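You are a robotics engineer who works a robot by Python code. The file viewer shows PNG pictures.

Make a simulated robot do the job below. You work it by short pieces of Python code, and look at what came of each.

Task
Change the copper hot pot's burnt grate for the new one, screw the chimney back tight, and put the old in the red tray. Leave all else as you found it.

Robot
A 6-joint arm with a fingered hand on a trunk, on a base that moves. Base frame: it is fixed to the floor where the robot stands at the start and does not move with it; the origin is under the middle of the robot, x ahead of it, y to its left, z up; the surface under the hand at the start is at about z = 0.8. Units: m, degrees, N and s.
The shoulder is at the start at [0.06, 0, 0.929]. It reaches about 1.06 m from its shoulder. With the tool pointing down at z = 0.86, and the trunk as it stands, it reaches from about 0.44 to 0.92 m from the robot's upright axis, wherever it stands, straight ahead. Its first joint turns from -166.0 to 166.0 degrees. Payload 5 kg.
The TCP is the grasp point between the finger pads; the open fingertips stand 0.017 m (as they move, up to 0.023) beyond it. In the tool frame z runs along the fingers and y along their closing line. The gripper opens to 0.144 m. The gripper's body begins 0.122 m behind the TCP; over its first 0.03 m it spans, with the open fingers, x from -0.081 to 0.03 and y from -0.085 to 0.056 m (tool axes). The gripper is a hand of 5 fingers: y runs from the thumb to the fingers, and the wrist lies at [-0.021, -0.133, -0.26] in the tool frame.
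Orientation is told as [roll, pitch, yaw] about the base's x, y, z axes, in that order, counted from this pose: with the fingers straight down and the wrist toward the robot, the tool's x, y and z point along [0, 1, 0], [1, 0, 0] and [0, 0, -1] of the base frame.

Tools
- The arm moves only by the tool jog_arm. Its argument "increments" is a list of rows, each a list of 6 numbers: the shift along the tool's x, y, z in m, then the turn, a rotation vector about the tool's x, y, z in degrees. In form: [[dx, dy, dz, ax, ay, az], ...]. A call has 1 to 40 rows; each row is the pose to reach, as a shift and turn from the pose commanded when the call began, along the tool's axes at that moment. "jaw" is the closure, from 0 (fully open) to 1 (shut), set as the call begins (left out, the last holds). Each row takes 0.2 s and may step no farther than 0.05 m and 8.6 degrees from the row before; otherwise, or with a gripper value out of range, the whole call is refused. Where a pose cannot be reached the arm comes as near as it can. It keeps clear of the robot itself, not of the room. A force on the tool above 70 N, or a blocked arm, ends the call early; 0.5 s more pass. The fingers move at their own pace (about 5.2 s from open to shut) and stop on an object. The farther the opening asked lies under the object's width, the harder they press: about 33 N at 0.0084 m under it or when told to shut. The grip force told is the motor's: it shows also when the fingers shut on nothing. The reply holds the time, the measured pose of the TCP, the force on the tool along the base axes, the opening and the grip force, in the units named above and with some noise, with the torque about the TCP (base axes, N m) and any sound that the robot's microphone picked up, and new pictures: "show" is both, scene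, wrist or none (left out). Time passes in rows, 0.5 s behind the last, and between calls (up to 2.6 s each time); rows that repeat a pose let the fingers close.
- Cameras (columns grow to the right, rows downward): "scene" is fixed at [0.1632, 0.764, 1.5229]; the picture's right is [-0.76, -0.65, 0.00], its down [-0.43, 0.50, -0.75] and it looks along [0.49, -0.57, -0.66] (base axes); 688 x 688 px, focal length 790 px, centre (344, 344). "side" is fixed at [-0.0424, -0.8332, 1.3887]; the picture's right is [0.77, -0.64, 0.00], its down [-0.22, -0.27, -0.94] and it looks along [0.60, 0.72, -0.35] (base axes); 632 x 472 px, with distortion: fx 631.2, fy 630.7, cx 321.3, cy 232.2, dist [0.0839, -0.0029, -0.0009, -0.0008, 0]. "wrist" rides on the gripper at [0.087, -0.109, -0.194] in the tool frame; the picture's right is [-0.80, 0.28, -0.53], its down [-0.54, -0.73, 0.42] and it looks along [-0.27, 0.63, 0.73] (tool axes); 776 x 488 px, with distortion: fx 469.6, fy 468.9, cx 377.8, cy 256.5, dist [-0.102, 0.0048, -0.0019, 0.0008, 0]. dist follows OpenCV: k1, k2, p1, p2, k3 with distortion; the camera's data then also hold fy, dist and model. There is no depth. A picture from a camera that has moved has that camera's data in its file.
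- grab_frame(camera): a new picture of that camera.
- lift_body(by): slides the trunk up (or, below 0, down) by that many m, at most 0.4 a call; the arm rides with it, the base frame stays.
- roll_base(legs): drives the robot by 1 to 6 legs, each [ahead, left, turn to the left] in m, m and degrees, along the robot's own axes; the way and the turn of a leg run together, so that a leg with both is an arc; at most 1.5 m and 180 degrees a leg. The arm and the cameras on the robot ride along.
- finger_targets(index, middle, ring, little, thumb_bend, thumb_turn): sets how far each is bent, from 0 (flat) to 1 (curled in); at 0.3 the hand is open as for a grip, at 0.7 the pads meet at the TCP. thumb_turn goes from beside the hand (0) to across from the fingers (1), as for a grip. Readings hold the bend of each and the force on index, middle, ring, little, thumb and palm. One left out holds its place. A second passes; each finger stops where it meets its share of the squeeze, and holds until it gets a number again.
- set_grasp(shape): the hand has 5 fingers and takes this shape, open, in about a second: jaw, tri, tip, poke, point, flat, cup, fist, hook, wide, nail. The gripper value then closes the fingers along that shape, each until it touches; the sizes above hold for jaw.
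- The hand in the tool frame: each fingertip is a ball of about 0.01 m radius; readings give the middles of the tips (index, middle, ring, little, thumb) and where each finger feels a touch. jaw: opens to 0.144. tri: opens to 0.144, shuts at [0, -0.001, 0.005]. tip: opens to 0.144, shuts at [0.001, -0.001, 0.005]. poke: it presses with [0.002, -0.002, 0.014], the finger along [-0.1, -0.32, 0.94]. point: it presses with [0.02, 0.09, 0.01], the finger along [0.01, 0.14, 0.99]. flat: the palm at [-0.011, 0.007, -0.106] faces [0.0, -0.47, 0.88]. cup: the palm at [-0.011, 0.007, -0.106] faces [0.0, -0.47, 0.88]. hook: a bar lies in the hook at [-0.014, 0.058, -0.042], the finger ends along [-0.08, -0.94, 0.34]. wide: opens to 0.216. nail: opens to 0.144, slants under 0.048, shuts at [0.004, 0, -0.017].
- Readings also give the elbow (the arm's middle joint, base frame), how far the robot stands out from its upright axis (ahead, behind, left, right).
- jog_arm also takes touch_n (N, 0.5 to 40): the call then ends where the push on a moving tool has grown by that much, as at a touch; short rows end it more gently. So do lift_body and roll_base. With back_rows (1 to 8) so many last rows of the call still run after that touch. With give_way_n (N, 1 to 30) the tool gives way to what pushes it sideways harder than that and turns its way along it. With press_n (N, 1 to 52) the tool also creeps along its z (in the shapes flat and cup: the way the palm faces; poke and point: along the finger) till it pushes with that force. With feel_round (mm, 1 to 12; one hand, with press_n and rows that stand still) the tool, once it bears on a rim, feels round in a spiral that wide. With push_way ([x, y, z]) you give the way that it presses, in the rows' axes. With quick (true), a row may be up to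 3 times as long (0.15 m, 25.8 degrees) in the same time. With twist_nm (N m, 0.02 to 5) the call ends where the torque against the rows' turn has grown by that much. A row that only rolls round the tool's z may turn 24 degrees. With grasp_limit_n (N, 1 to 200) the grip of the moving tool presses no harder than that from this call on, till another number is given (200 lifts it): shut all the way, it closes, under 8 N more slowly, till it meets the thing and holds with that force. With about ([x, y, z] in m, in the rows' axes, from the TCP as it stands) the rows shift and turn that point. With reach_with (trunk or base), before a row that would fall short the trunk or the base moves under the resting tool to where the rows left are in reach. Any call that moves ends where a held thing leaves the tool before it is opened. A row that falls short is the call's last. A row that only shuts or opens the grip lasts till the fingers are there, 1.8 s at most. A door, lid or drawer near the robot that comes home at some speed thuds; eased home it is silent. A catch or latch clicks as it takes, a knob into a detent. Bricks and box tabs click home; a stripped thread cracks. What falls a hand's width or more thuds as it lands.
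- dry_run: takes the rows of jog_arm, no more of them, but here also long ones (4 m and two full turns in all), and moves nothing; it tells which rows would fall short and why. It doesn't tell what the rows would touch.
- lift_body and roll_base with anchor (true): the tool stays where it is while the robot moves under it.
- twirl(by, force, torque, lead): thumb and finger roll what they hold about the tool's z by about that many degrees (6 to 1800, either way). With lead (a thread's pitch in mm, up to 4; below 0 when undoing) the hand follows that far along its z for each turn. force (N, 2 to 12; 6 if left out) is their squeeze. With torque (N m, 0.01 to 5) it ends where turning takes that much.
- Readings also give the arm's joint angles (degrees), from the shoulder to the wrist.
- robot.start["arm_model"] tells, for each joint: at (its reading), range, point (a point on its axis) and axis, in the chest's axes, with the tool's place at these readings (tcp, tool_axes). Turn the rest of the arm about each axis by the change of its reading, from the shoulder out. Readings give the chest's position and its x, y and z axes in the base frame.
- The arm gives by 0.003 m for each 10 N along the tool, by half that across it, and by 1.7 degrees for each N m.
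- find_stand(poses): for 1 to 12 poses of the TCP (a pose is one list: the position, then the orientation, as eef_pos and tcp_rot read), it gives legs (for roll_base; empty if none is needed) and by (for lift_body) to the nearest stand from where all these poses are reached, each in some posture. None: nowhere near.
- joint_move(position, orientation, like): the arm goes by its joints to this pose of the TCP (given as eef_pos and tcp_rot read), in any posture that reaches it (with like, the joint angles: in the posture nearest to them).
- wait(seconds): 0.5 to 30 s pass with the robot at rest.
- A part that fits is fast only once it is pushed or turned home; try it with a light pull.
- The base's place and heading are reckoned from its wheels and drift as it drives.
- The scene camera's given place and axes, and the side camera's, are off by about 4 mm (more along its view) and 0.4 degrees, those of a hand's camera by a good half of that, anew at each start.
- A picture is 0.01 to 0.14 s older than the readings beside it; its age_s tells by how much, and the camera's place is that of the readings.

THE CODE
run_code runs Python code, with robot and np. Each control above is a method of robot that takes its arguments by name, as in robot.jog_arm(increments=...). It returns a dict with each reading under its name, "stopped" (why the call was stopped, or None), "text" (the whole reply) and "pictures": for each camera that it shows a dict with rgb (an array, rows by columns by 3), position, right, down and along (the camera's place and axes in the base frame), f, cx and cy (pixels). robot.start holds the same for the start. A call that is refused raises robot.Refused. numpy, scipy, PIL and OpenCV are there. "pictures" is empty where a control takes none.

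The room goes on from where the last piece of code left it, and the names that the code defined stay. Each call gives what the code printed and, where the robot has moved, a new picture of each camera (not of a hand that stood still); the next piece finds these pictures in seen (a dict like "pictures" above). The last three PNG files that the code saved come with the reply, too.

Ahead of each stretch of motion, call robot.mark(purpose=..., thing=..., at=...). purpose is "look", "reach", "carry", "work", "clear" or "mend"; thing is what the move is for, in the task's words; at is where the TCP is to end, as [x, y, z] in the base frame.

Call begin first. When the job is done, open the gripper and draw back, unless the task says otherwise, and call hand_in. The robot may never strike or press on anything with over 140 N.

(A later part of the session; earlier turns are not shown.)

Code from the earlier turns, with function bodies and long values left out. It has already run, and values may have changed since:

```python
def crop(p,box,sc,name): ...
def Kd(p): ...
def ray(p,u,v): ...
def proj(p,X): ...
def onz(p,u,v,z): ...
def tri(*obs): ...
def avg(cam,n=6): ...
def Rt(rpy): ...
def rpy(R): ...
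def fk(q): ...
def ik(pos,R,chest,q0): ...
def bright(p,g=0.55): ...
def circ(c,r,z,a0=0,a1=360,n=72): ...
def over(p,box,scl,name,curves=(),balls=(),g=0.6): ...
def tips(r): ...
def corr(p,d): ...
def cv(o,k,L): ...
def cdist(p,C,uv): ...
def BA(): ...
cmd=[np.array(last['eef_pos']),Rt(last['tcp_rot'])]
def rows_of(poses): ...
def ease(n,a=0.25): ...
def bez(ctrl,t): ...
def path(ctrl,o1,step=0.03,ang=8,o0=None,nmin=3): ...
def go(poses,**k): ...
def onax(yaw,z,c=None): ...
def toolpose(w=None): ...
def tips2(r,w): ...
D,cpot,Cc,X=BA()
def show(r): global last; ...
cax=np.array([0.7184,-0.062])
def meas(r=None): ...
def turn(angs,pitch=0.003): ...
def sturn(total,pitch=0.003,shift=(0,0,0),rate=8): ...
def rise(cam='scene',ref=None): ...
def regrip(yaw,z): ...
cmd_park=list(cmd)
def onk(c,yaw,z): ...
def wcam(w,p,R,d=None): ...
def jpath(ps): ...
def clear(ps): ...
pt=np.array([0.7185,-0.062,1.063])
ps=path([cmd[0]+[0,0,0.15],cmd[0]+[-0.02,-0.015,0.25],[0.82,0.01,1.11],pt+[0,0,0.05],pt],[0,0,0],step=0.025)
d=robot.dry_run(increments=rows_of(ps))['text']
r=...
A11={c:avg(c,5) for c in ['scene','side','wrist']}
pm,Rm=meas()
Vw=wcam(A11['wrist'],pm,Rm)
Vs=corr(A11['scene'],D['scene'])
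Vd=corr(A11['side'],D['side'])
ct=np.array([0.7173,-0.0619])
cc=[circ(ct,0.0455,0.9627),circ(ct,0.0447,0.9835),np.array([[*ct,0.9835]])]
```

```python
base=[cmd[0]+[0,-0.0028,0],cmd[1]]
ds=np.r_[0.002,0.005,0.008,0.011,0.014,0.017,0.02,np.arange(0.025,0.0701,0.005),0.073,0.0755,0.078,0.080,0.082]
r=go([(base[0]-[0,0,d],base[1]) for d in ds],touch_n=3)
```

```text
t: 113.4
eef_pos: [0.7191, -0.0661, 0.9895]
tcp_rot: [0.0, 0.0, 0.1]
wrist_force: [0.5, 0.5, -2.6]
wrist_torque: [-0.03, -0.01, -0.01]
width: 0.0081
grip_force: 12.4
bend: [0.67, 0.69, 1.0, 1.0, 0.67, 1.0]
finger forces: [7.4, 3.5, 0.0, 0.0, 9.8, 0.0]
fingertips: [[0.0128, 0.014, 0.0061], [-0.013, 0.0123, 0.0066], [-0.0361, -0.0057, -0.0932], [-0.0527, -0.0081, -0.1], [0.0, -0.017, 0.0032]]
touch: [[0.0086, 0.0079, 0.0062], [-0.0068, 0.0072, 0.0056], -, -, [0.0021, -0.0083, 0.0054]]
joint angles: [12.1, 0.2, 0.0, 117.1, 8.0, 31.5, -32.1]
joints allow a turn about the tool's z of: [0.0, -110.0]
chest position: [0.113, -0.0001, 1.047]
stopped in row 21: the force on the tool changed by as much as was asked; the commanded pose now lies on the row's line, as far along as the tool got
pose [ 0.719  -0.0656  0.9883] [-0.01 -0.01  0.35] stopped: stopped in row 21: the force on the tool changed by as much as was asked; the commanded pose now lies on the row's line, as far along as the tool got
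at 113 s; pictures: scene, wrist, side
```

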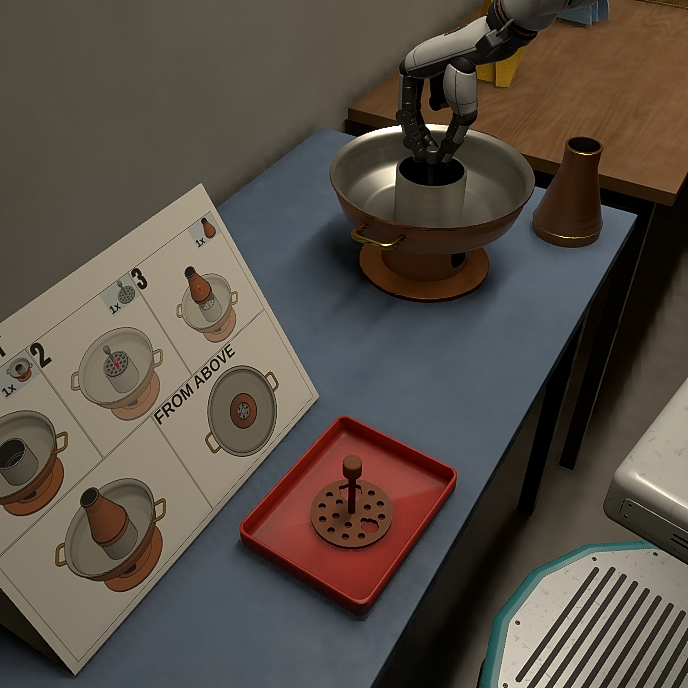

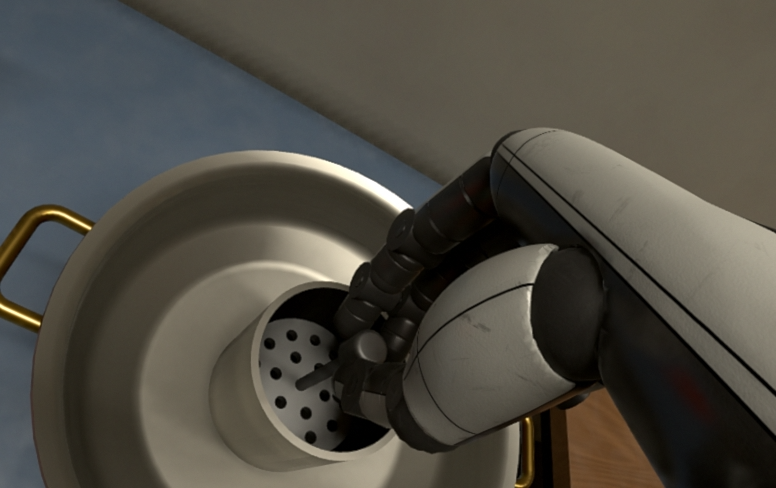

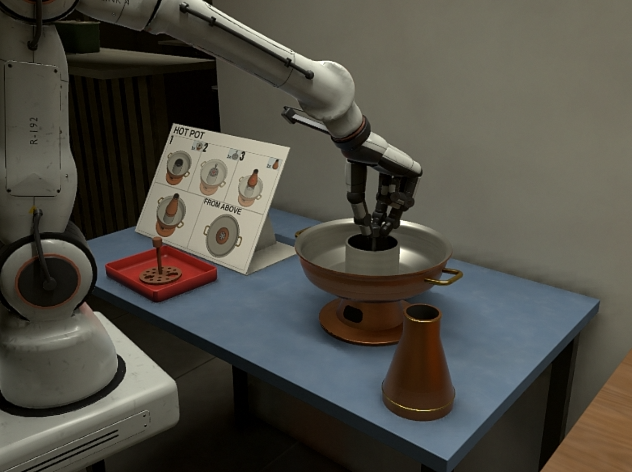

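```python
cmd[:]=[np.r_[base[0][:2],0.9893],base[1]]
r=go([(cmd[0]+np.array([-0.0005,0.001,-0.003])*k,cmd[1]) for k in (0.5,1)])
robot.mark(purpose='clear',thing='new grate',at=[0.718,-0.064,1.03])
r=go([tuple(cmd)]*2+[(cmd[0]+[0,0,d],cmd[1]) for d in (0.004,0.013,0.027,0.044)],jaw=0.45)
A12={c:avg(c,3) for c in ['scene','wrist']};pm,Rm=meas();print(pm,cmd[0])
cc=[circ(ct,0.0455,0.9627),circ(ct,0.01,0.991,n=16),circ(ct,0.045,0.906)]
over(corr(A12['scene'],D['scene']),(385,135,475,205),10,'a.png',cc[:2]);over(wcam(A12['wrist'],pm,Rm),(200,280,420,488),5,'b.png',cc)
pk=cmd_park[0]+cmd_park[1]@np.array([-0.0017,0,0])
over(corr(A12['scene'],D['scene']),(520,125,620,255),8,'c.png',[circ(pk,0.0546,0.8015),circ(pk,0.0546,0.819),circ(pk,0.0278,0.9483)])
```

```text
t: 114.1
eef_pos: [0.718, -0.063, 0.9869]
tcp_rot: [-0.1, -0.2, 0.1]
wrist_force: [-1.0, 0.7, 2.9]
wrist_torque: [-0.02, -0.02, 0.01]
width: 0.0082
grip_force: 11.9
bend: [0.67, 0.69, 1.0, 1.0, 0.67, 1.0]
finger forces: [7.8, 3.5, 0.1, 0.1, 10.7, 0.0]
fingertips: [[0.0128, 0.014, 0.0061], [-0.0136, 0.012, 0.0052], [-0.0361, -0.0057, -0.0932], [-0.0527, -0.0081, -0.1], [0.0, -0.017, 0.0032]]
touch: [[0.0075, 0.0082, 0.0059], [-0.0068, 0.0071, 0.0062], -, -, [0.0012, -0.0085, 0.0038]]
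joint angles: [11.9, 0.0, 0.0, 117.5, 8.2, 31.0, -31.9]
joints allow a turn about the tool's z of: [0.0, 0.0]
chest position: [0.1127, -0.0001, 1.0472]
pose [ 0.7181 -0.0644  0.9872] [-0.05 -0.28  0.2 ] stopped: None

t: 118.0
eef_pos: [0.7194, -0.0627, 1.0291]
tcp_rot: [-0.1, -0.1, 0.1]
wrist_force: [0.0, 0.8, -0.1]
wrist_torque: [0.0, 0.01, -0.01]
width: 0.0796
grip_force: 0.1
bend: [0.48, 0.48, 0.95, 0.96, 0.48, 1.0]
finger forces: [0.0, 0.0, 0.1, 0.0, 0.1, 0.0]
fingertips: [[0.0132, 0.0488, 0.0066], [-0.0116, 0.0502, 0.0047], [-0.0349, -0.01, -0.0782], [-0.0515, -0.0121, -0.0878], [-0.0013, -0.051, 0.004]]
joint angles: [11.8, -2.2, 0.0, 113.8, 3.6, 37.7, -30.5]
joints allow a turn about the tool's z of: [0.0, -110.0]
chest position: [0.1129, -0.0001, 1.047]
pose [ 0.7186 -0.0642  1.0282] [-0.05 -0.1   0.21] stopped: None

[ 0.719  -0.0634  1.0286] [ 0.718  -0.0638  1.0303]
at 118 s; pictures: scene, wrist, side, a.png, b.png, c.png
```

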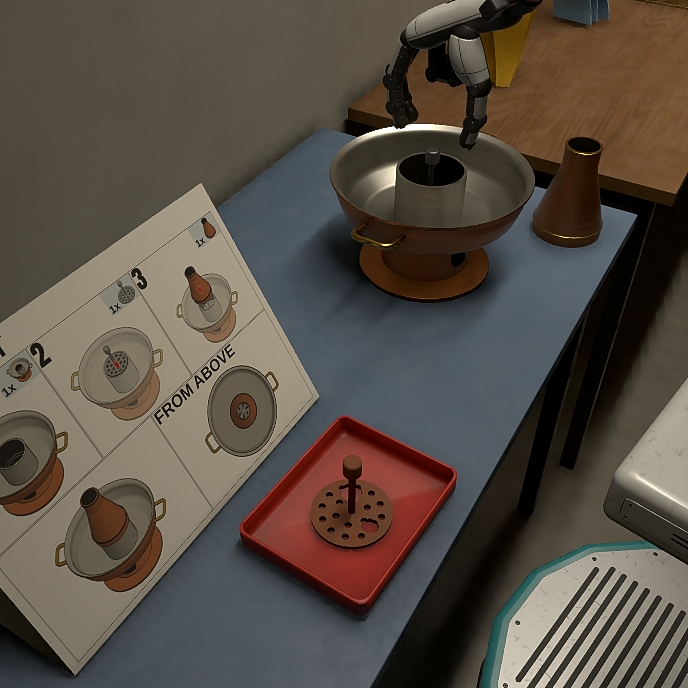

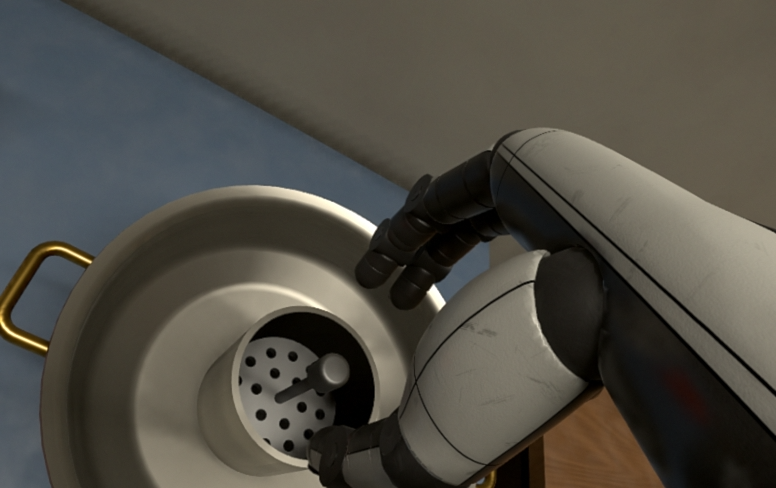

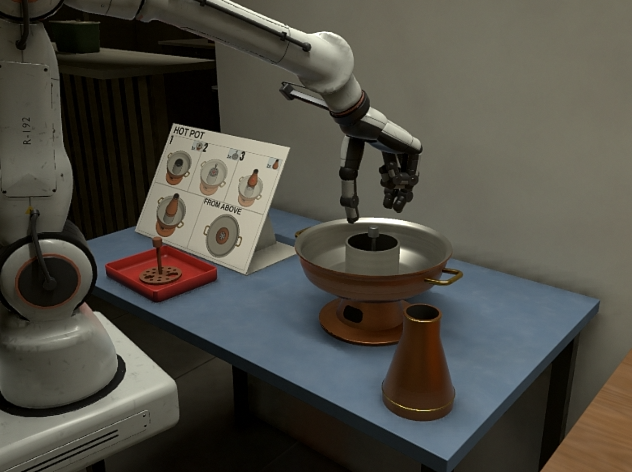

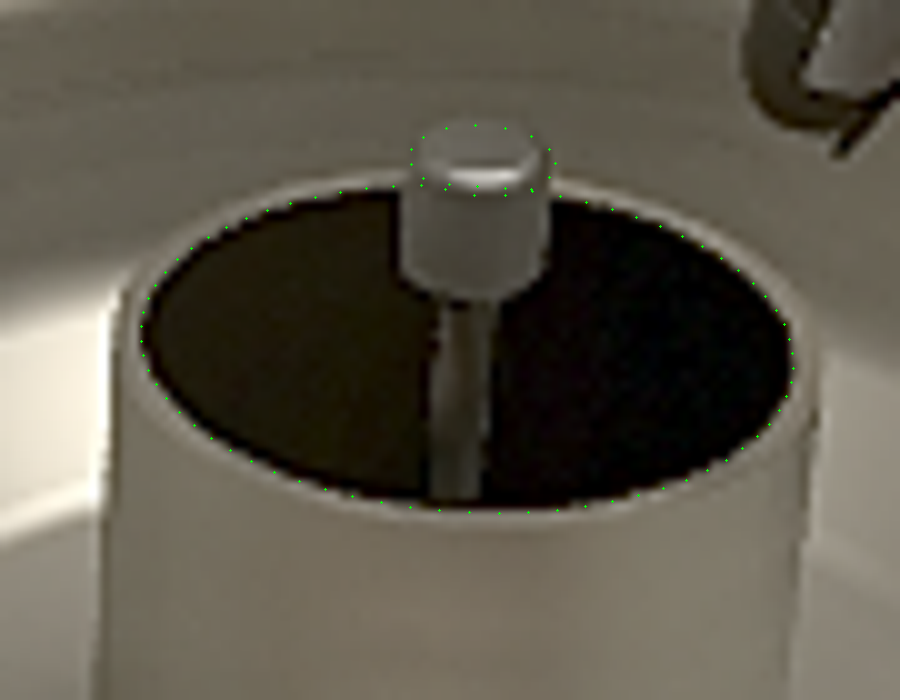

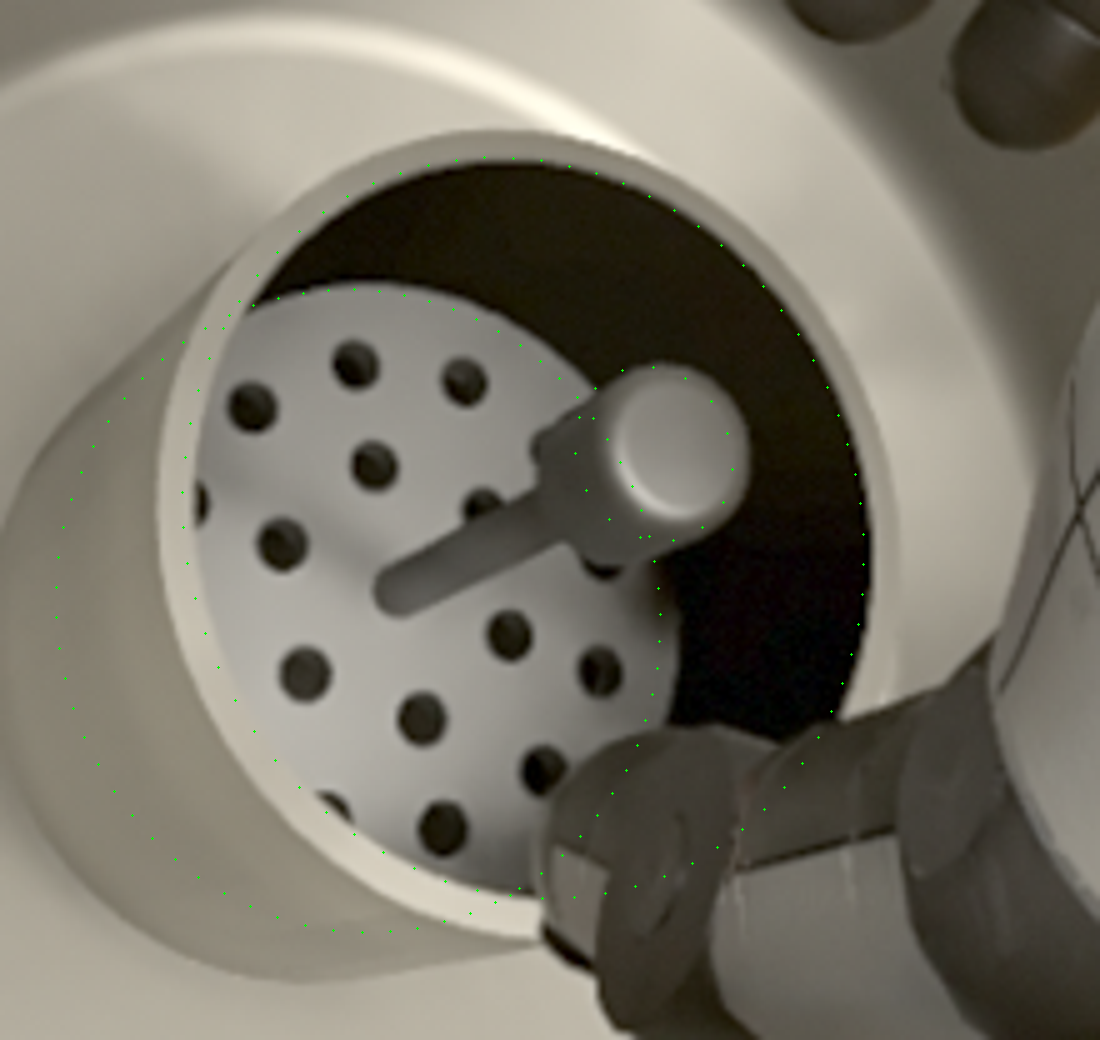

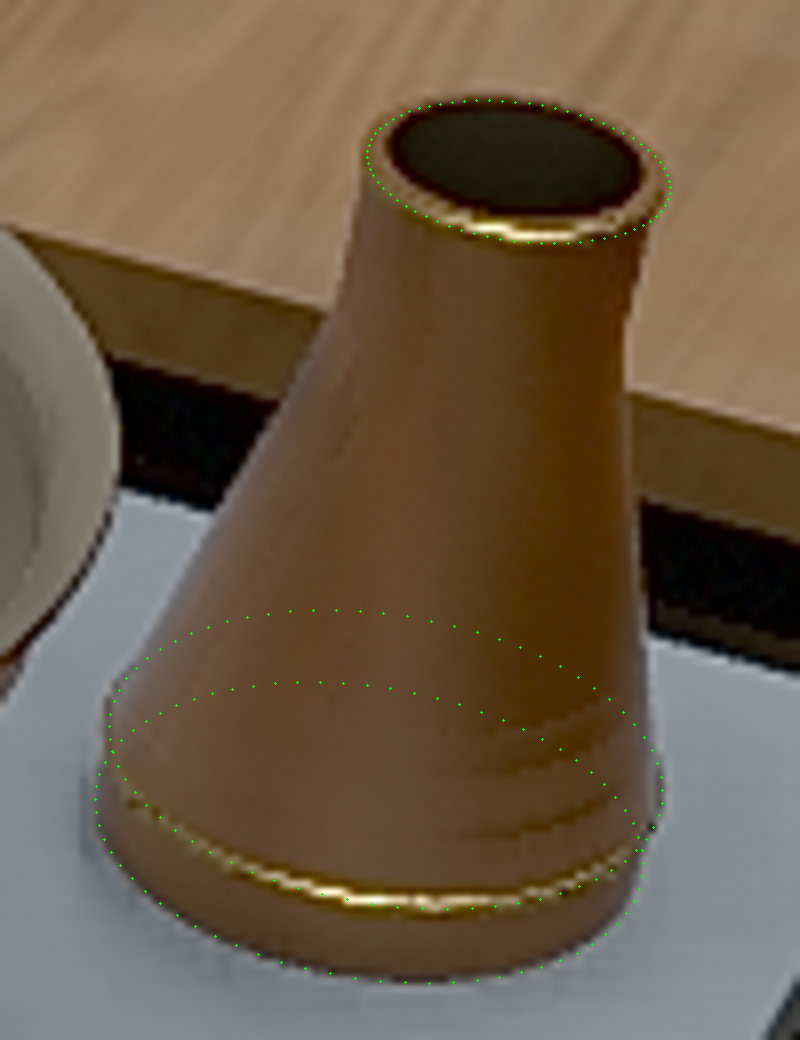

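```python
p,R=onax(15,0.932,c=pk[:2]+[0.0003,0])
robot.mark(purpose='reach',thing='chimney',at=[float(v) for v in p])
ps=path([np.r_[p[:2],1.05],np.r_[p[:2],1.04],np.r_[p[:2],1.0],p],[0,0,15],step=0.026)
print(np.array([[np.linalg.norm(q[:2]-p[:2]),q[2]] for q,_ in ps]).T,jpath(ps))
d=robot.dry_run(increments=rows_of(ps))['text'];print(d)
if d.startswith('every row'):
    r=go(ps,jaw=0.42)
    if not r['stopped'] and np.linalg.norm(r['wrist_force'])<4:
        r=go([tuple(cmd)]*3,jaw=1,grasp_limit_n=200)
```

```text
[[0.2519 0.2409 0.2226 0.1983 0.1733 0.1484 0.1235 0.0985 0.0735 0.0486
  0.0246 0.0066 0.001  0.0001 0.     0.     0.    ]
 [1.0306 1.0314 1.0328 1.0345 1.0361 1.0374 1.0385 1.039  1.0386 1.0365
  1.0302 1.0136 0.9894 0.9651 0.9467 0.9357 0.932 ]] (array([  49.,   10.,    0.,  114.,   32.,   56., -108.]), array([3.8, 2. , 0. , 1.3, 3.4, 3. , 7.5]), np.float64(37.7), np.float64(0.0))
every row is in reach
fingertips at the last pose, as now bent (base frame): [[0.644, -0.265, 0.924], [0.652, -0.289, 0.925], [0.6, -0.326, 1.008], [0.602, -0.342, 1.018], [0.552, -0.304, 0.926]]
t: 121.8
eef_pos: [0.5994, -0.2899, 0.9304]
tcp_rot: [0.1, -0.2, 15.2]
wrist_force: [0.4, 0.8, 0.4]
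wrist_torque: [0.03, 0.03, 0.02]
width: 0.0833
grip_force: 0.1
bend: [0.47, 0.47, 0.95, 0.96, 0.47, 0.99]
finger forces: [0.0, 0.0, 0.0, 0.0, 0.1, 0.0]
fingertips: [[0.0134, 0.0523, 0.0056], [-0.0122, 0.0506, 0.0049], [-0.0349, -0.01, -0.0782], [-0.0515, -0.0121, -0.0878], [0.0, -0.0536, 0.0042]]
joint angles: [48.9, 10.1, 0.0, 114.2, 32.0, 56.1, -108.8]
joints allow a turn about the tool's z of: [30.0, -70.0]
chest position: [0.1121, 0.0004, 1.0472]
pose [ 0.6001 -0.2929  0.9307] [ 0.12 -0.18 15.12] stopped: None

t: 124.5
eef_pos: [0.5994, -0.2897, 0.9304]
tcp_rot: [0.1, -0.2, 15.2]
wrist_force: [-0.2, 0.7, 0.0]
mean force: [-0.07, 0.07, 0.01]
wrist_torque: [0.02, 0.01, -0.05]
width: 0.0418
grip_force: 33.3
bend: [0.58, 0.59, 1.0, 1.0, 0.57, 1.0]
finger forces: [15.0, 13.3, 0.0, 0.0, 31.5, 0.1]
fingertips: [[0.0129, 0.0309, 0.0048], [-0.013, 0.031, 0.0046], [-0.036, -0.0083, -0.0912], [-0.0527, -0.0083, -0.0993], [0.0004, -0.0344, 0.0039]]
touch: [[0.0101, 0.0253, 0.0047], [-0.0089, 0.0252, 0.0047], -, -, [-0.0003, -0.0264, 0.0035]]
joint angles: [48.9, 10.0, 0.0, 114.2, 31.9, 56.1, -108.7]
joints allow a turn about the tool's z of: [30.0, -70.0]
chest position: [0.1121, 0.0004, 1.0472]
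pose [ 0.6002 -0.2928  0.9306] [ 0.12 -0.15 15.11] stopped: None
at 125 s; pictures: scene, wrist, side
```

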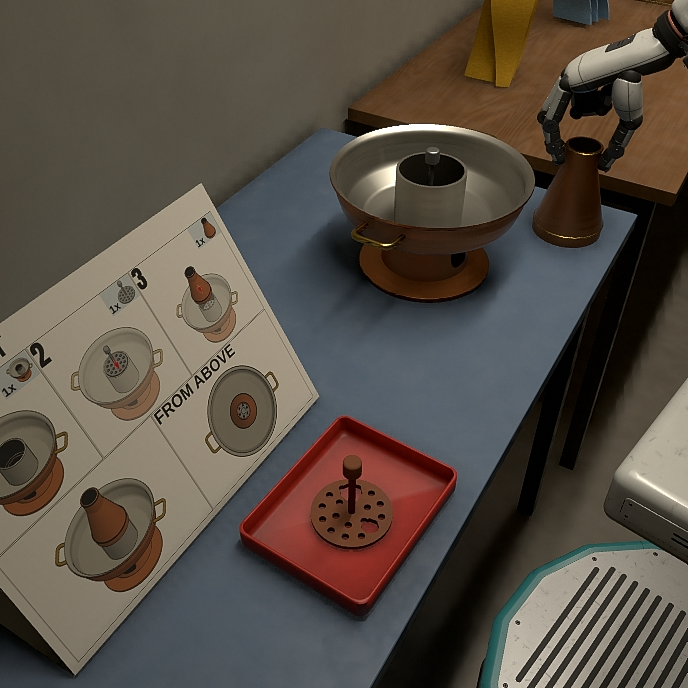

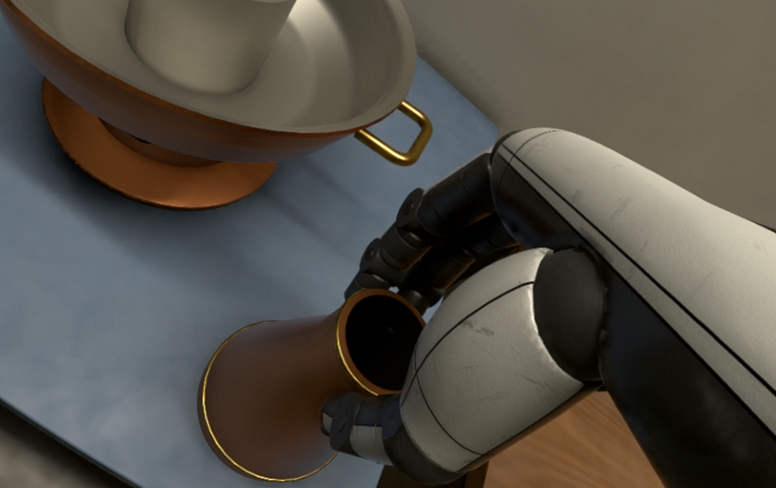

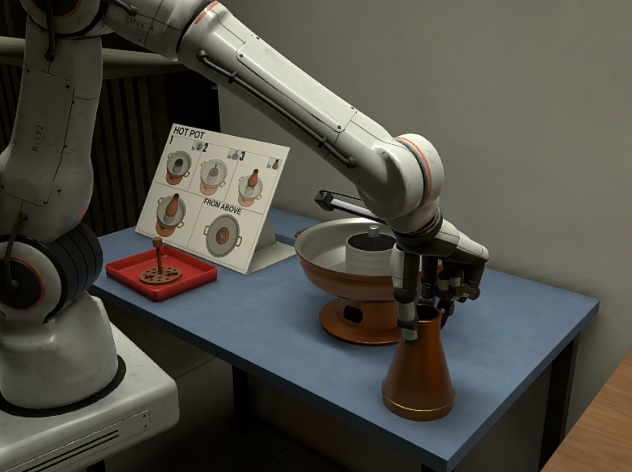

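```python
offt=np.array([-0.0005,0,0.])
p,R=onax(85,1.107)
robot.mark(purpose='carry',thing='chimney',at=[0.718,-0.062,1.091])
ps=path([cmd[0]+[0,0,0.2],cmd[0]+[0,0,0.29],[0.66,-0.18,1.19],p+[0,0,0.10],p+[0,0,0.05],p],[0,0,85],step=0.026)
print(np.array([[np.linalg.norm(q[:2]-cax),q[2]-0.1305] for q,_ in ps]).T,jpath(ps))
d=robot.dry_run(increments=rows_of(ps))['text'];print(d)
if d.startswith('every row'):
    r=go(ps)
A13={c:avg(c,5) for c in ['scene','side','wrist']};pm,Rm=meas();print(pm,cmd[0])
Vw=wcam(A13['wrist'],pm,Rm);Vs=corr(A13['scene'],D['scene']);Vd=corr(A13['side'],D['side'])
zb=pm[2]-0.1295
cc=[circ(ct,0.0492,0.9627),circ(ct,0.0540,zb),circ(ct,0.0550,zb+0.018),circ(ct,0.0278,zb+0.1472)]
over(Vs,(380,35,490,210),7,'a.png',cc);over(Vd,(330,140,420,270),9,'b.png',cc);over(Vw,(170,270,440,488),4,'c.png',cc)
```

```text
[[0.2573 0.2573 0.2573 0.2572 0.2569 0.2561 0.2544 0.2515 0.2465 0.2386
  0.2266 0.2097 0.1887 0.1653 0.1407 0.1156 0.0905 0.0657 0.0416 0.0199
  0.006  0.0013 0.0005 0.0005 0.0005]
 [0.804  0.8116 0.8241 0.8417 0.8643 0.8894 0.9145 0.9394 0.9641 0.9879
  1.0099 1.0284 1.0421 1.051  1.056  1.0578 1.0568 1.0531 1.046  1.0335
  1.0159 0.9991 0.9865 0.979  0.9765]] (array([  19.,   24.,    0.,   70.,   -4.,  118., -143.]), array([2.9, 1.4, 0. , 4.2, 3.4, 6.1, 2.5]), np.float64(56.1), np.float64(0.0))
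every row is in reach
fingertips at the last pose, as now bent (base frame): [[0.708, -0.03, 1.101], [0.734, -0.032, 1.101], [0.753, -0.074, 1.197], [0.769, -0.075, 1.205], [0.715, -0.095, 1.102]]
t: 129.8
eef_pos: [0.7174, -0.0593, 1.106]
tcp_rot: [0.2, 0.0, 84.7]
wrist_force: [0.3, 0.2, -2.3]
wrist_torque: [0.02, -0.03, 0.01]
width: 0.0413
grip_force: 33.0
bend: [0.58, 0.59, 1.0, 1.0, 0.57, 1.0]
finger forces: [14.8, 13.2, 0.0, 0.1, 30.8, 0.0]
fingertips: [[0.0129, 0.0309, 0.0048], [-0.013, 0.031, 0.0046], [-0.0347, -0.0072, -0.093], [-0.0521, -0.0069, -0.1012], [-0.0012, -0.033, 0.0039]]
touch: [[0.009, 0.0243, 0.005], [-0.0096, 0.0245, 0.0048], -, -, [-0.0011, -0.0257, 0.0039]]
joint angles: [19.6, 23.3, 0.0, 70.9, -3.3, 117.0, -143.2]
joints allow a turn about the tool's z of: [220.0, -20.0]
chest position: [0.1133, 0.0004, 1.0484]
pose [ 0.7177 -0.0605  1.1063] [ 0.12 -0.08 84.83] stopped: None

[ 0.7176 -0.0599  1.1061] [ 0.7179 -0.062   1.107 ]
at 130 s; pictures: scene, wrist, side, a.png, b.png, c.png
```

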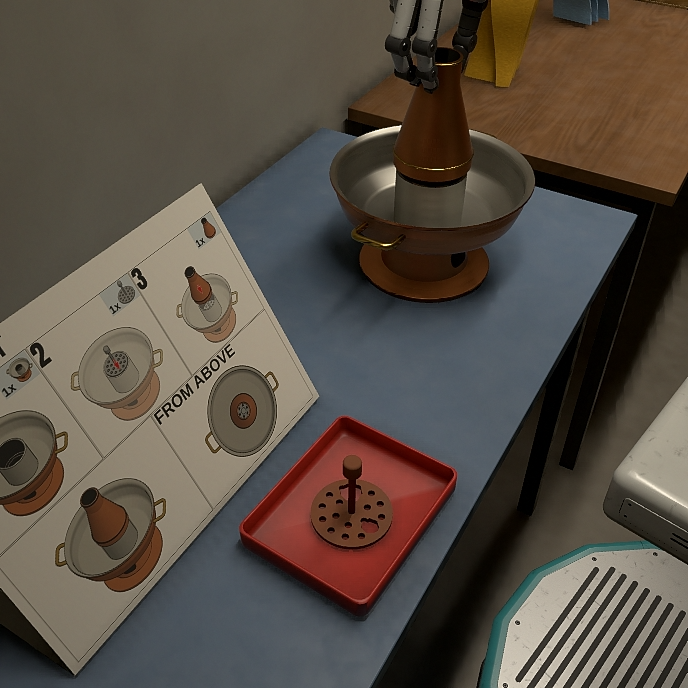

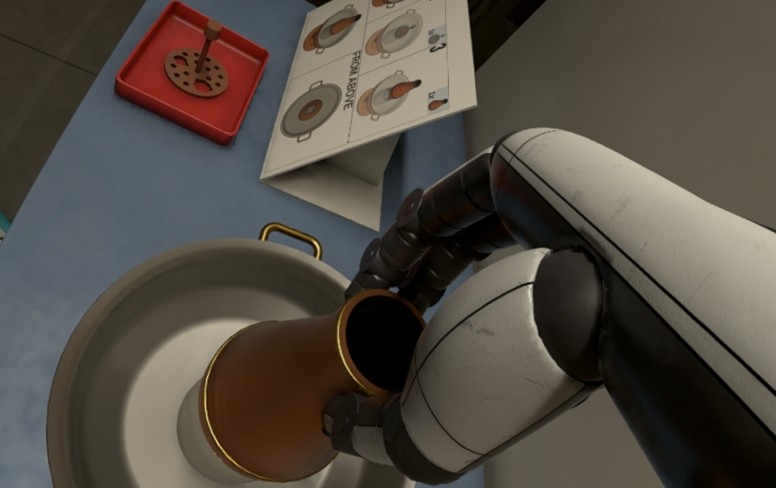

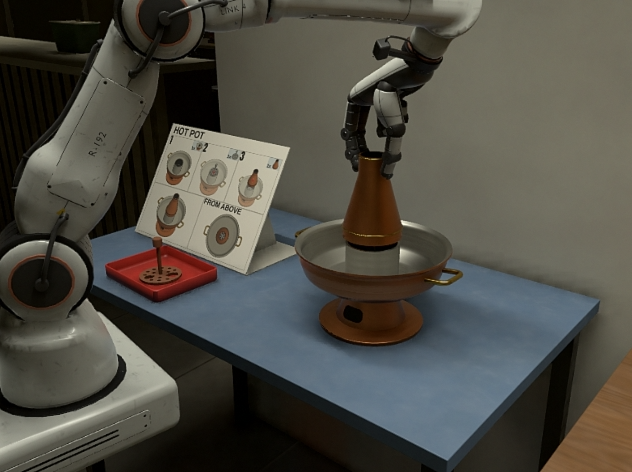

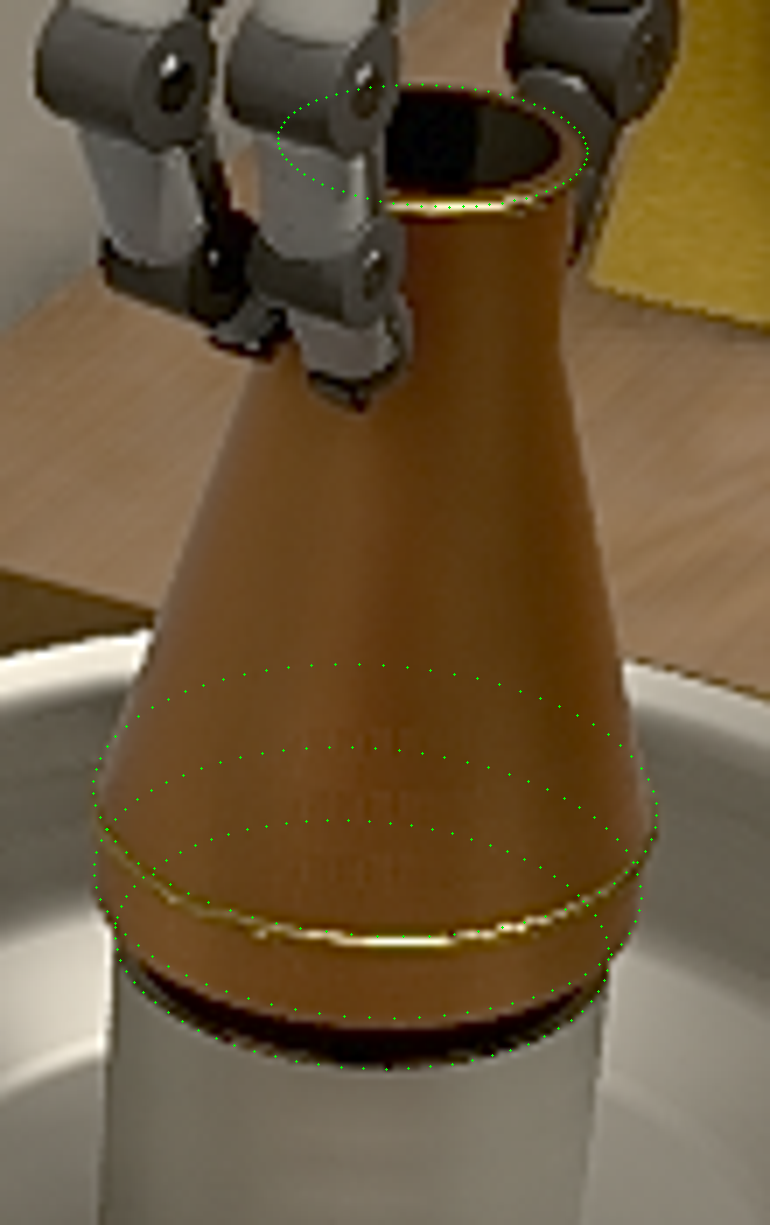

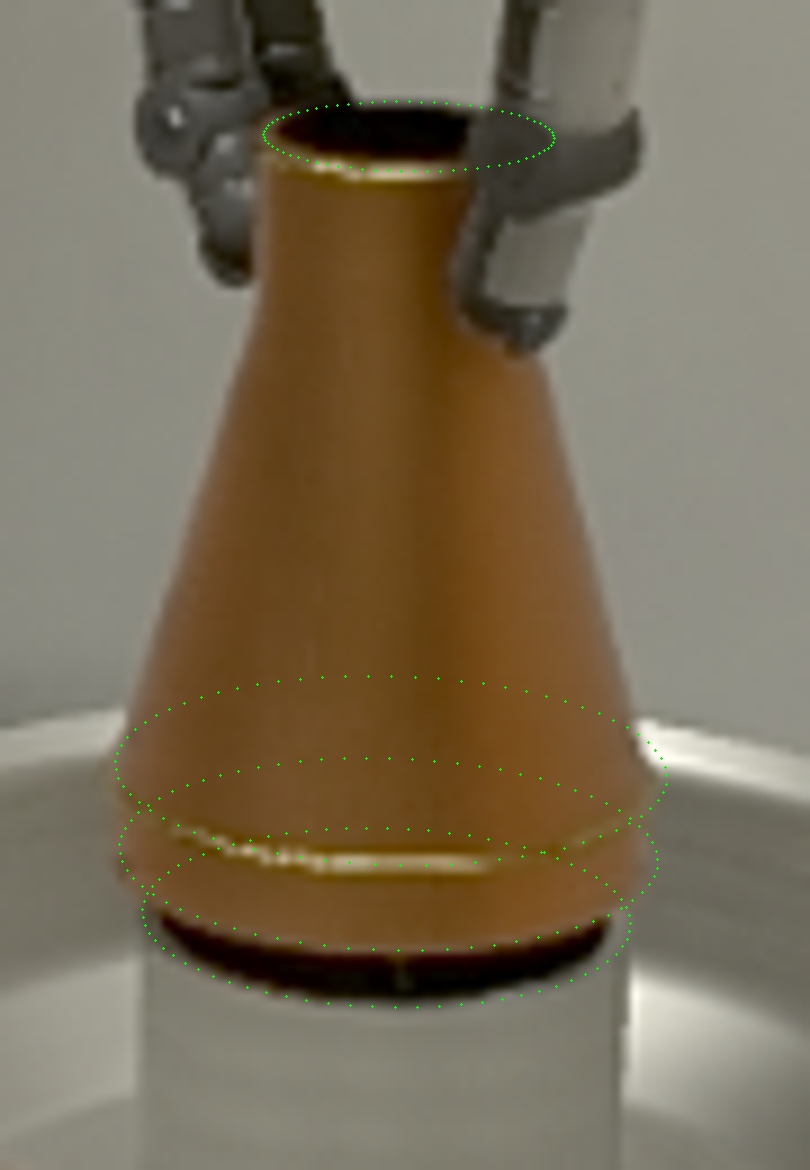

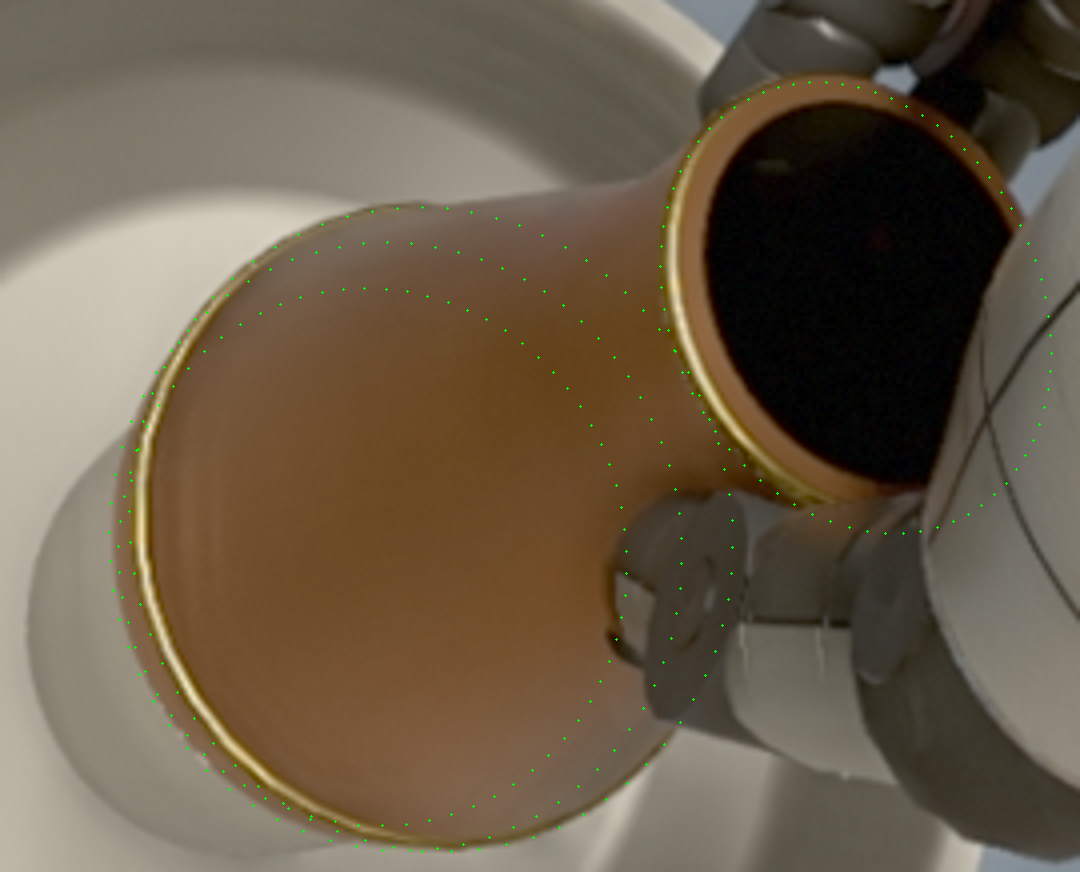

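```python
base=[cmd[0]+[0.0004,-0.0011,0],cmd[1]]
r=go([(base[0]-[0,0,d],base[1]) for d in np.arange(1,13)*0.002],touch_n=6);print(rise(),rise('side'))
```

```text
t: 132.3
eef_pos: [0.7188, -0.0623, 1.0921]
tcp_rot: [0.2, -0.1, 84.6]
wrist_force: [2.0, -0.3, -2.7]
wrist_torque: [0.04, 0.01, -0.01]
width: 0.0413
grip_force: 32.7
bend: [0.58, 0.59, 1.0, 1.0, 0.57, 1.0]
finger forces: [14.6, 14.4, 0.1, 0.0, 30.8, 0.0]
fingertips: [[0.0129, 0.0309, 0.0048], [-0.013, 0.031, 0.0046], [-0.0347, -0.0072, -0.093], [-0.0521, -0.0069, -0.1012], [-0.0012, -0.033, 0.0039]]
touch: [[0.009, 0.0251, 0.006], [-0.0097, 0.0248, 0.0048], -, -, [-0.0002, -0.0265, 0.0049]]
joint angles: [19.8, 23.5, 0.0, 72.6, -2.2, 114.8, -143.2]
joints allow a turn about the tool's z of: [220.0, -20.0]
chest position: [0.1134, 0.0004, 1.0484]
stopped in row 10: the force on the tool changed by as much as was asked; the commanded pose now lies on the row's line, as far along as the tool got
pose [ 0.7173 -0.0633  1.0919] [ 0.2  -0.12 84.7 ] stopped: stopped in row 10: the force on the tool changed by as much as was asked; the commanded pose now lies on the row's line, as far along as the tool got

(np.float64(0.0074), [np.float64(0.953799999999998), np.float64(0.9611999999999972)]) (np.float64(0.0075), [np.float64(0.953399999999998), np.float64(0.9608999999999972)])
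at 132 s; pictures: scene, wrist, side
```

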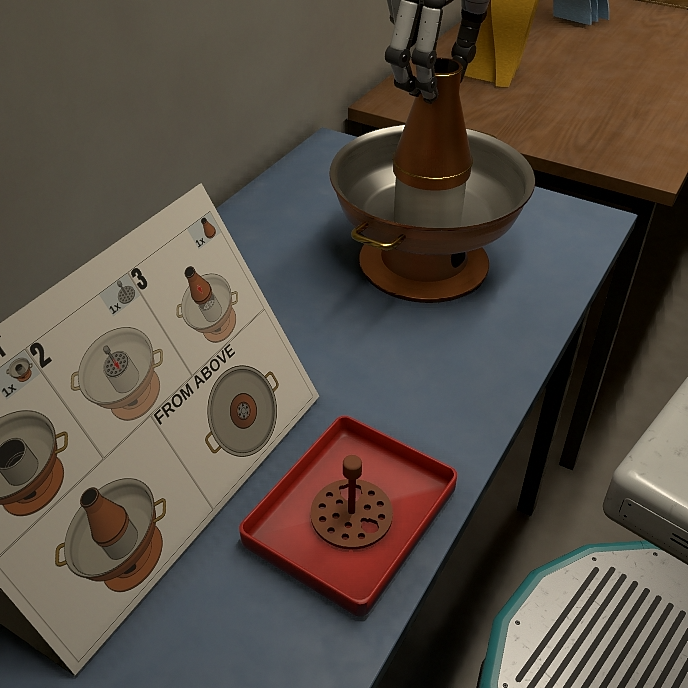

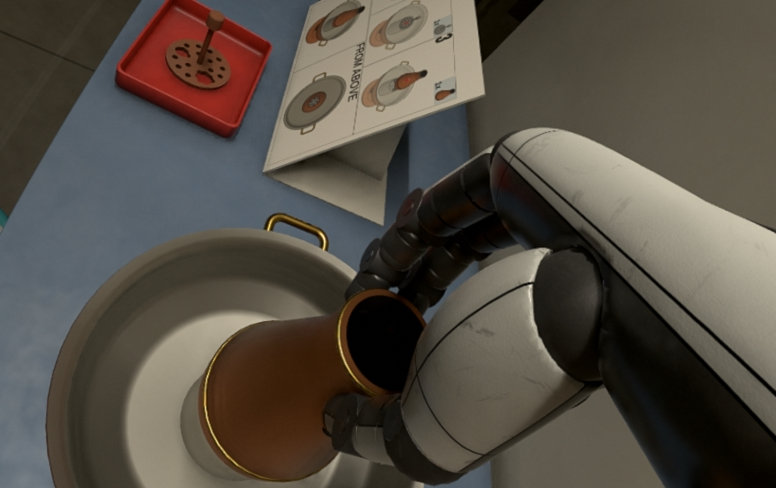

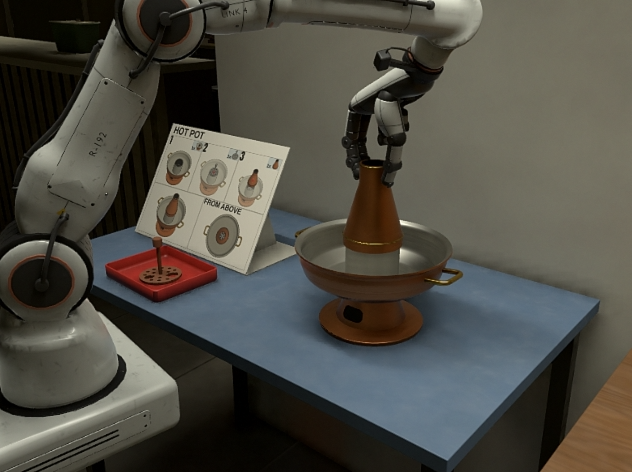

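```python
cmd[:]=[np.r_[base[0][:2],1.0925],base[1]]
robot.mark(purpose='work',thing='chimney',at=[0.7184,-0.062,1.085])
b2=list(cmd)
ps=sturn(-200,pitch=0.005,shift=(0,0.0007,-0.0022))
r=go(ps,twist_nm=0.3);print(rise(),rise('side'),cmd[0])
```

```text
t: 138.4
eef_pos: [0.7184, -0.0615, 1.0887]
tcp_rot: [0.4, -0.2, -114.7]
wrist_force: [-2.0, -2.6, 3.3]
wrist_torque: [-0.11, 0.05, 0.05]
width: 0.0409
grip_force: 33.6
bend: [0.58, 0.58, 1.0, 1.0, 0.57, 1.0]
finger forces: [19.0, 18.1, 0.0, 0.1, 30.9, 0.0]
fingertips: [[0.0117, 0.0316, 0.0056], [-0.0116, 0.0309, 0.0048], [-0.036, -0.006, -0.0928], [-0.0533, -0.007, -0.1], [0.0002, -0.033, 0.0042]]
touch: [[0.0096, 0.0255, 0.0055], [-0.0094, 0.0258, 0.005], -, -, [-0.0015, -0.0262, 0.0042]]
joint angles: [-6.6, 22.9, 0.0, 73.9, -77.9, 128.3, 74.1]
joints allow a turn about the tool's z of: [20.0, -220.0]
chest position: [0.1128, 0.0007, 1.0485]
pose [ 0.7159 -0.0628  1.0873] [   0.25   -0.2  -114.72] stopped: None

(np.float64(0.0046), [np.float64(0.953799999999998), np.float64(0.9583999999999975)]) (np.float64(0.0046), [np.float64(0.953399999999998), np.float64(0.9579999999999975)]) [ 0.7186 -0.0617  1.0875]
at 138 s; pictures: scene, wrist, side
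```

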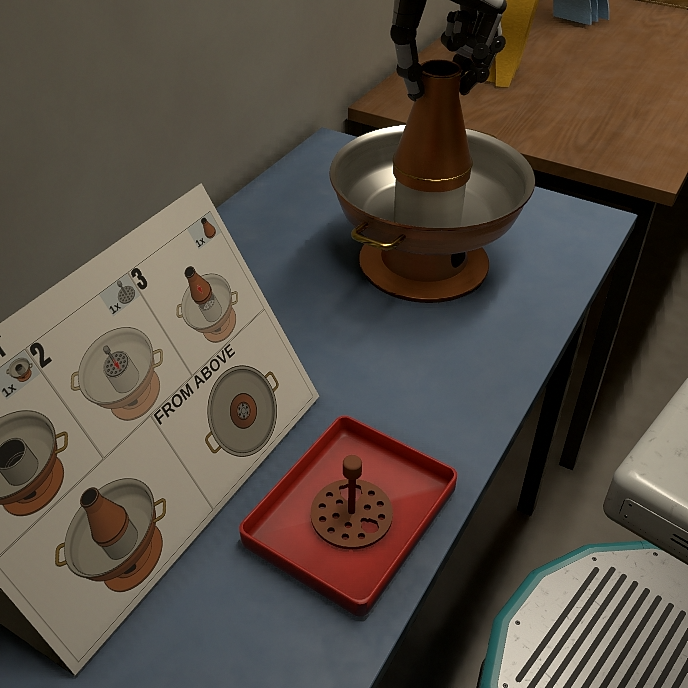

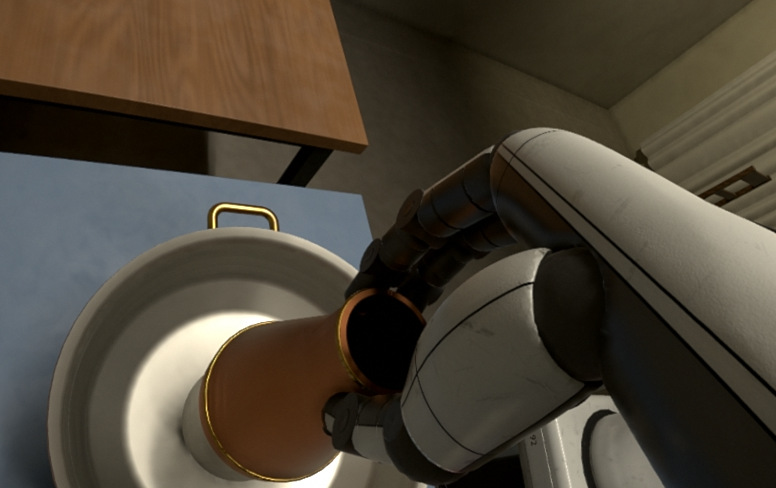

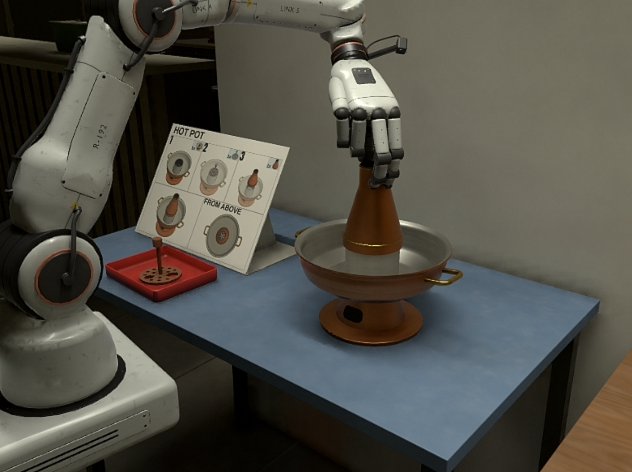

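```python
offt=np.array([-0.0007,0,0.]);cax=np.array([0.7183,-0.0623])
r=regrip(85,1.0898)
if not r['stopped'] and r['grip_force']>25:
    r=go(sturn(-200,pitch=0.005,shift=(0,0,-0.0007)),twist_nm=0.3);print(rise(),rise('side'),cmd[0])
```

```text
t: 147.5
eef_pos: [0.718, -0.0632, 1.0901]
tcp_rot: [0.0, 0.0, 85.0]
wrist_force: [-1.2, -0.2, -0.1]
wrist_torque: [0.03, -0.03, -0.01]
width: 0.0717
grip_force: 0.0
bend: [0.5, 0.5, 0.95, 0.96, 0.5, 1.0]
finger forces: [0.0, 0.1, 0.1, 0.0, 0.0, 0.0]
fingertips: [[0.012, 0.0461, 0.0055], [-0.012, 0.0459, 0.0057], [-0.0367, -0.0097, -0.0794], [-0.0518, -0.0114, -0.0879], [0.0002, -0.0468, 0.0039]]
joint angles: [19.8, 23.5, 0.0, 72.9, -2.2, 114.5, -143.4]
joints allow a turn about the tool's z of: [220.0, -20.0]
chest position: [0.1131, 0.0004, 1.0484]
pose [ 0.7173 -0.0629  1.088 ] [ 0.06  0.06 84.99] stopped: None

t: 149.6
eef_pos: [0.7183, -0.063, 1.0898]
tcp_rot: [0.0, 0.0, 84.9]
wrist_force: [2.1, 0.9, -0.3]
mean force: [0.55, 0.65, 0.1]
wrist_torque: [0.04, -0.02, -0.03]
width: 0.0419
grip_force: 32.9
bend: [0.58, 0.58, 1.0, 1.0, 0.57, 1.0]
finger forces: [15.1, 14.9, 0.1, 0.1, 29.5, 0.0]
fingertips: [[0.0123, 0.0317, 0.0052], [-0.0131, 0.031, 0.0052], [-0.0351, -0.0095, -0.0887], [-0.0522, -0.0096, -0.0963], [-0.0002, -0.0343, 0.0042]]
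touch: [[0.0105, 0.0245, 0.0062], [-0.0099, 0.0246, 0.0049], -, -, [0.0016, -0.0254, 0.0039]]
joint angles: [19.8, 23.6, 0.0, 72.9, -2.1, 114.4, -143.3]
joints allow a turn about the tool's z of: [220.0, -20.0]
chest position: [0.1133, 0.0004, 1.0484]
pose [ 0.7176 -0.0628  1.0877] [ 0.11  0.   84.88] stopped: None

t: 155.9
eef_pos: [0.7191, -0.062, 1.0848]
tcp_rot: [0.3, -0.2, -114.9]
wrist_force: [-3.9, -2.2, 0.7]
wrist_torque: [-0.05, 0.03, 0.0]
width: 0.0414
grip_force: 33.1
bend: [0.58, 0.58, 1.0, 1.0, 0.57, 1.0]
finger forces: [17.5, 17.3, 0.1, 0.0, 31.1, 0.0]
fingertips: [[0.0121, 0.0322, 0.0055], [-0.0129, 0.0306, 0.0048], [-0.0343, -0.0062, -0.0929], [-0.0516, -0.0077, -0.1], [-0.0018, -0.0344, 0.0038]]
touch: [[0.0096, 0.0253, 0.0059], [-0.0102, 0.0251, 0.005], -, -, [0.0011, -0.0264, 0.0035]]
joint angles: [-6.6, 23.1, 0.0, 74.1, -77.6, 127.9, 74.6]
joints allow a turn about the tool's z of: [20.0, -220.0]
chest position: [0.1124, 0.0012, 1.0487]
pose [ 0.7183 -0.0625  1.0865] [   0.35   -0.23 -114.82] stopped: None

(np.float64(0.0018), [np.float64(0.953699999999998), np.float64(0.9554999999999978)]) (np.float64(0.002), [np.float64(0.953499999999998), np.float64(0.9554999999999978)]) [ 0.7189 -0.0626  1.0863]
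at 156 s; pictures: scene, wrist, side
```

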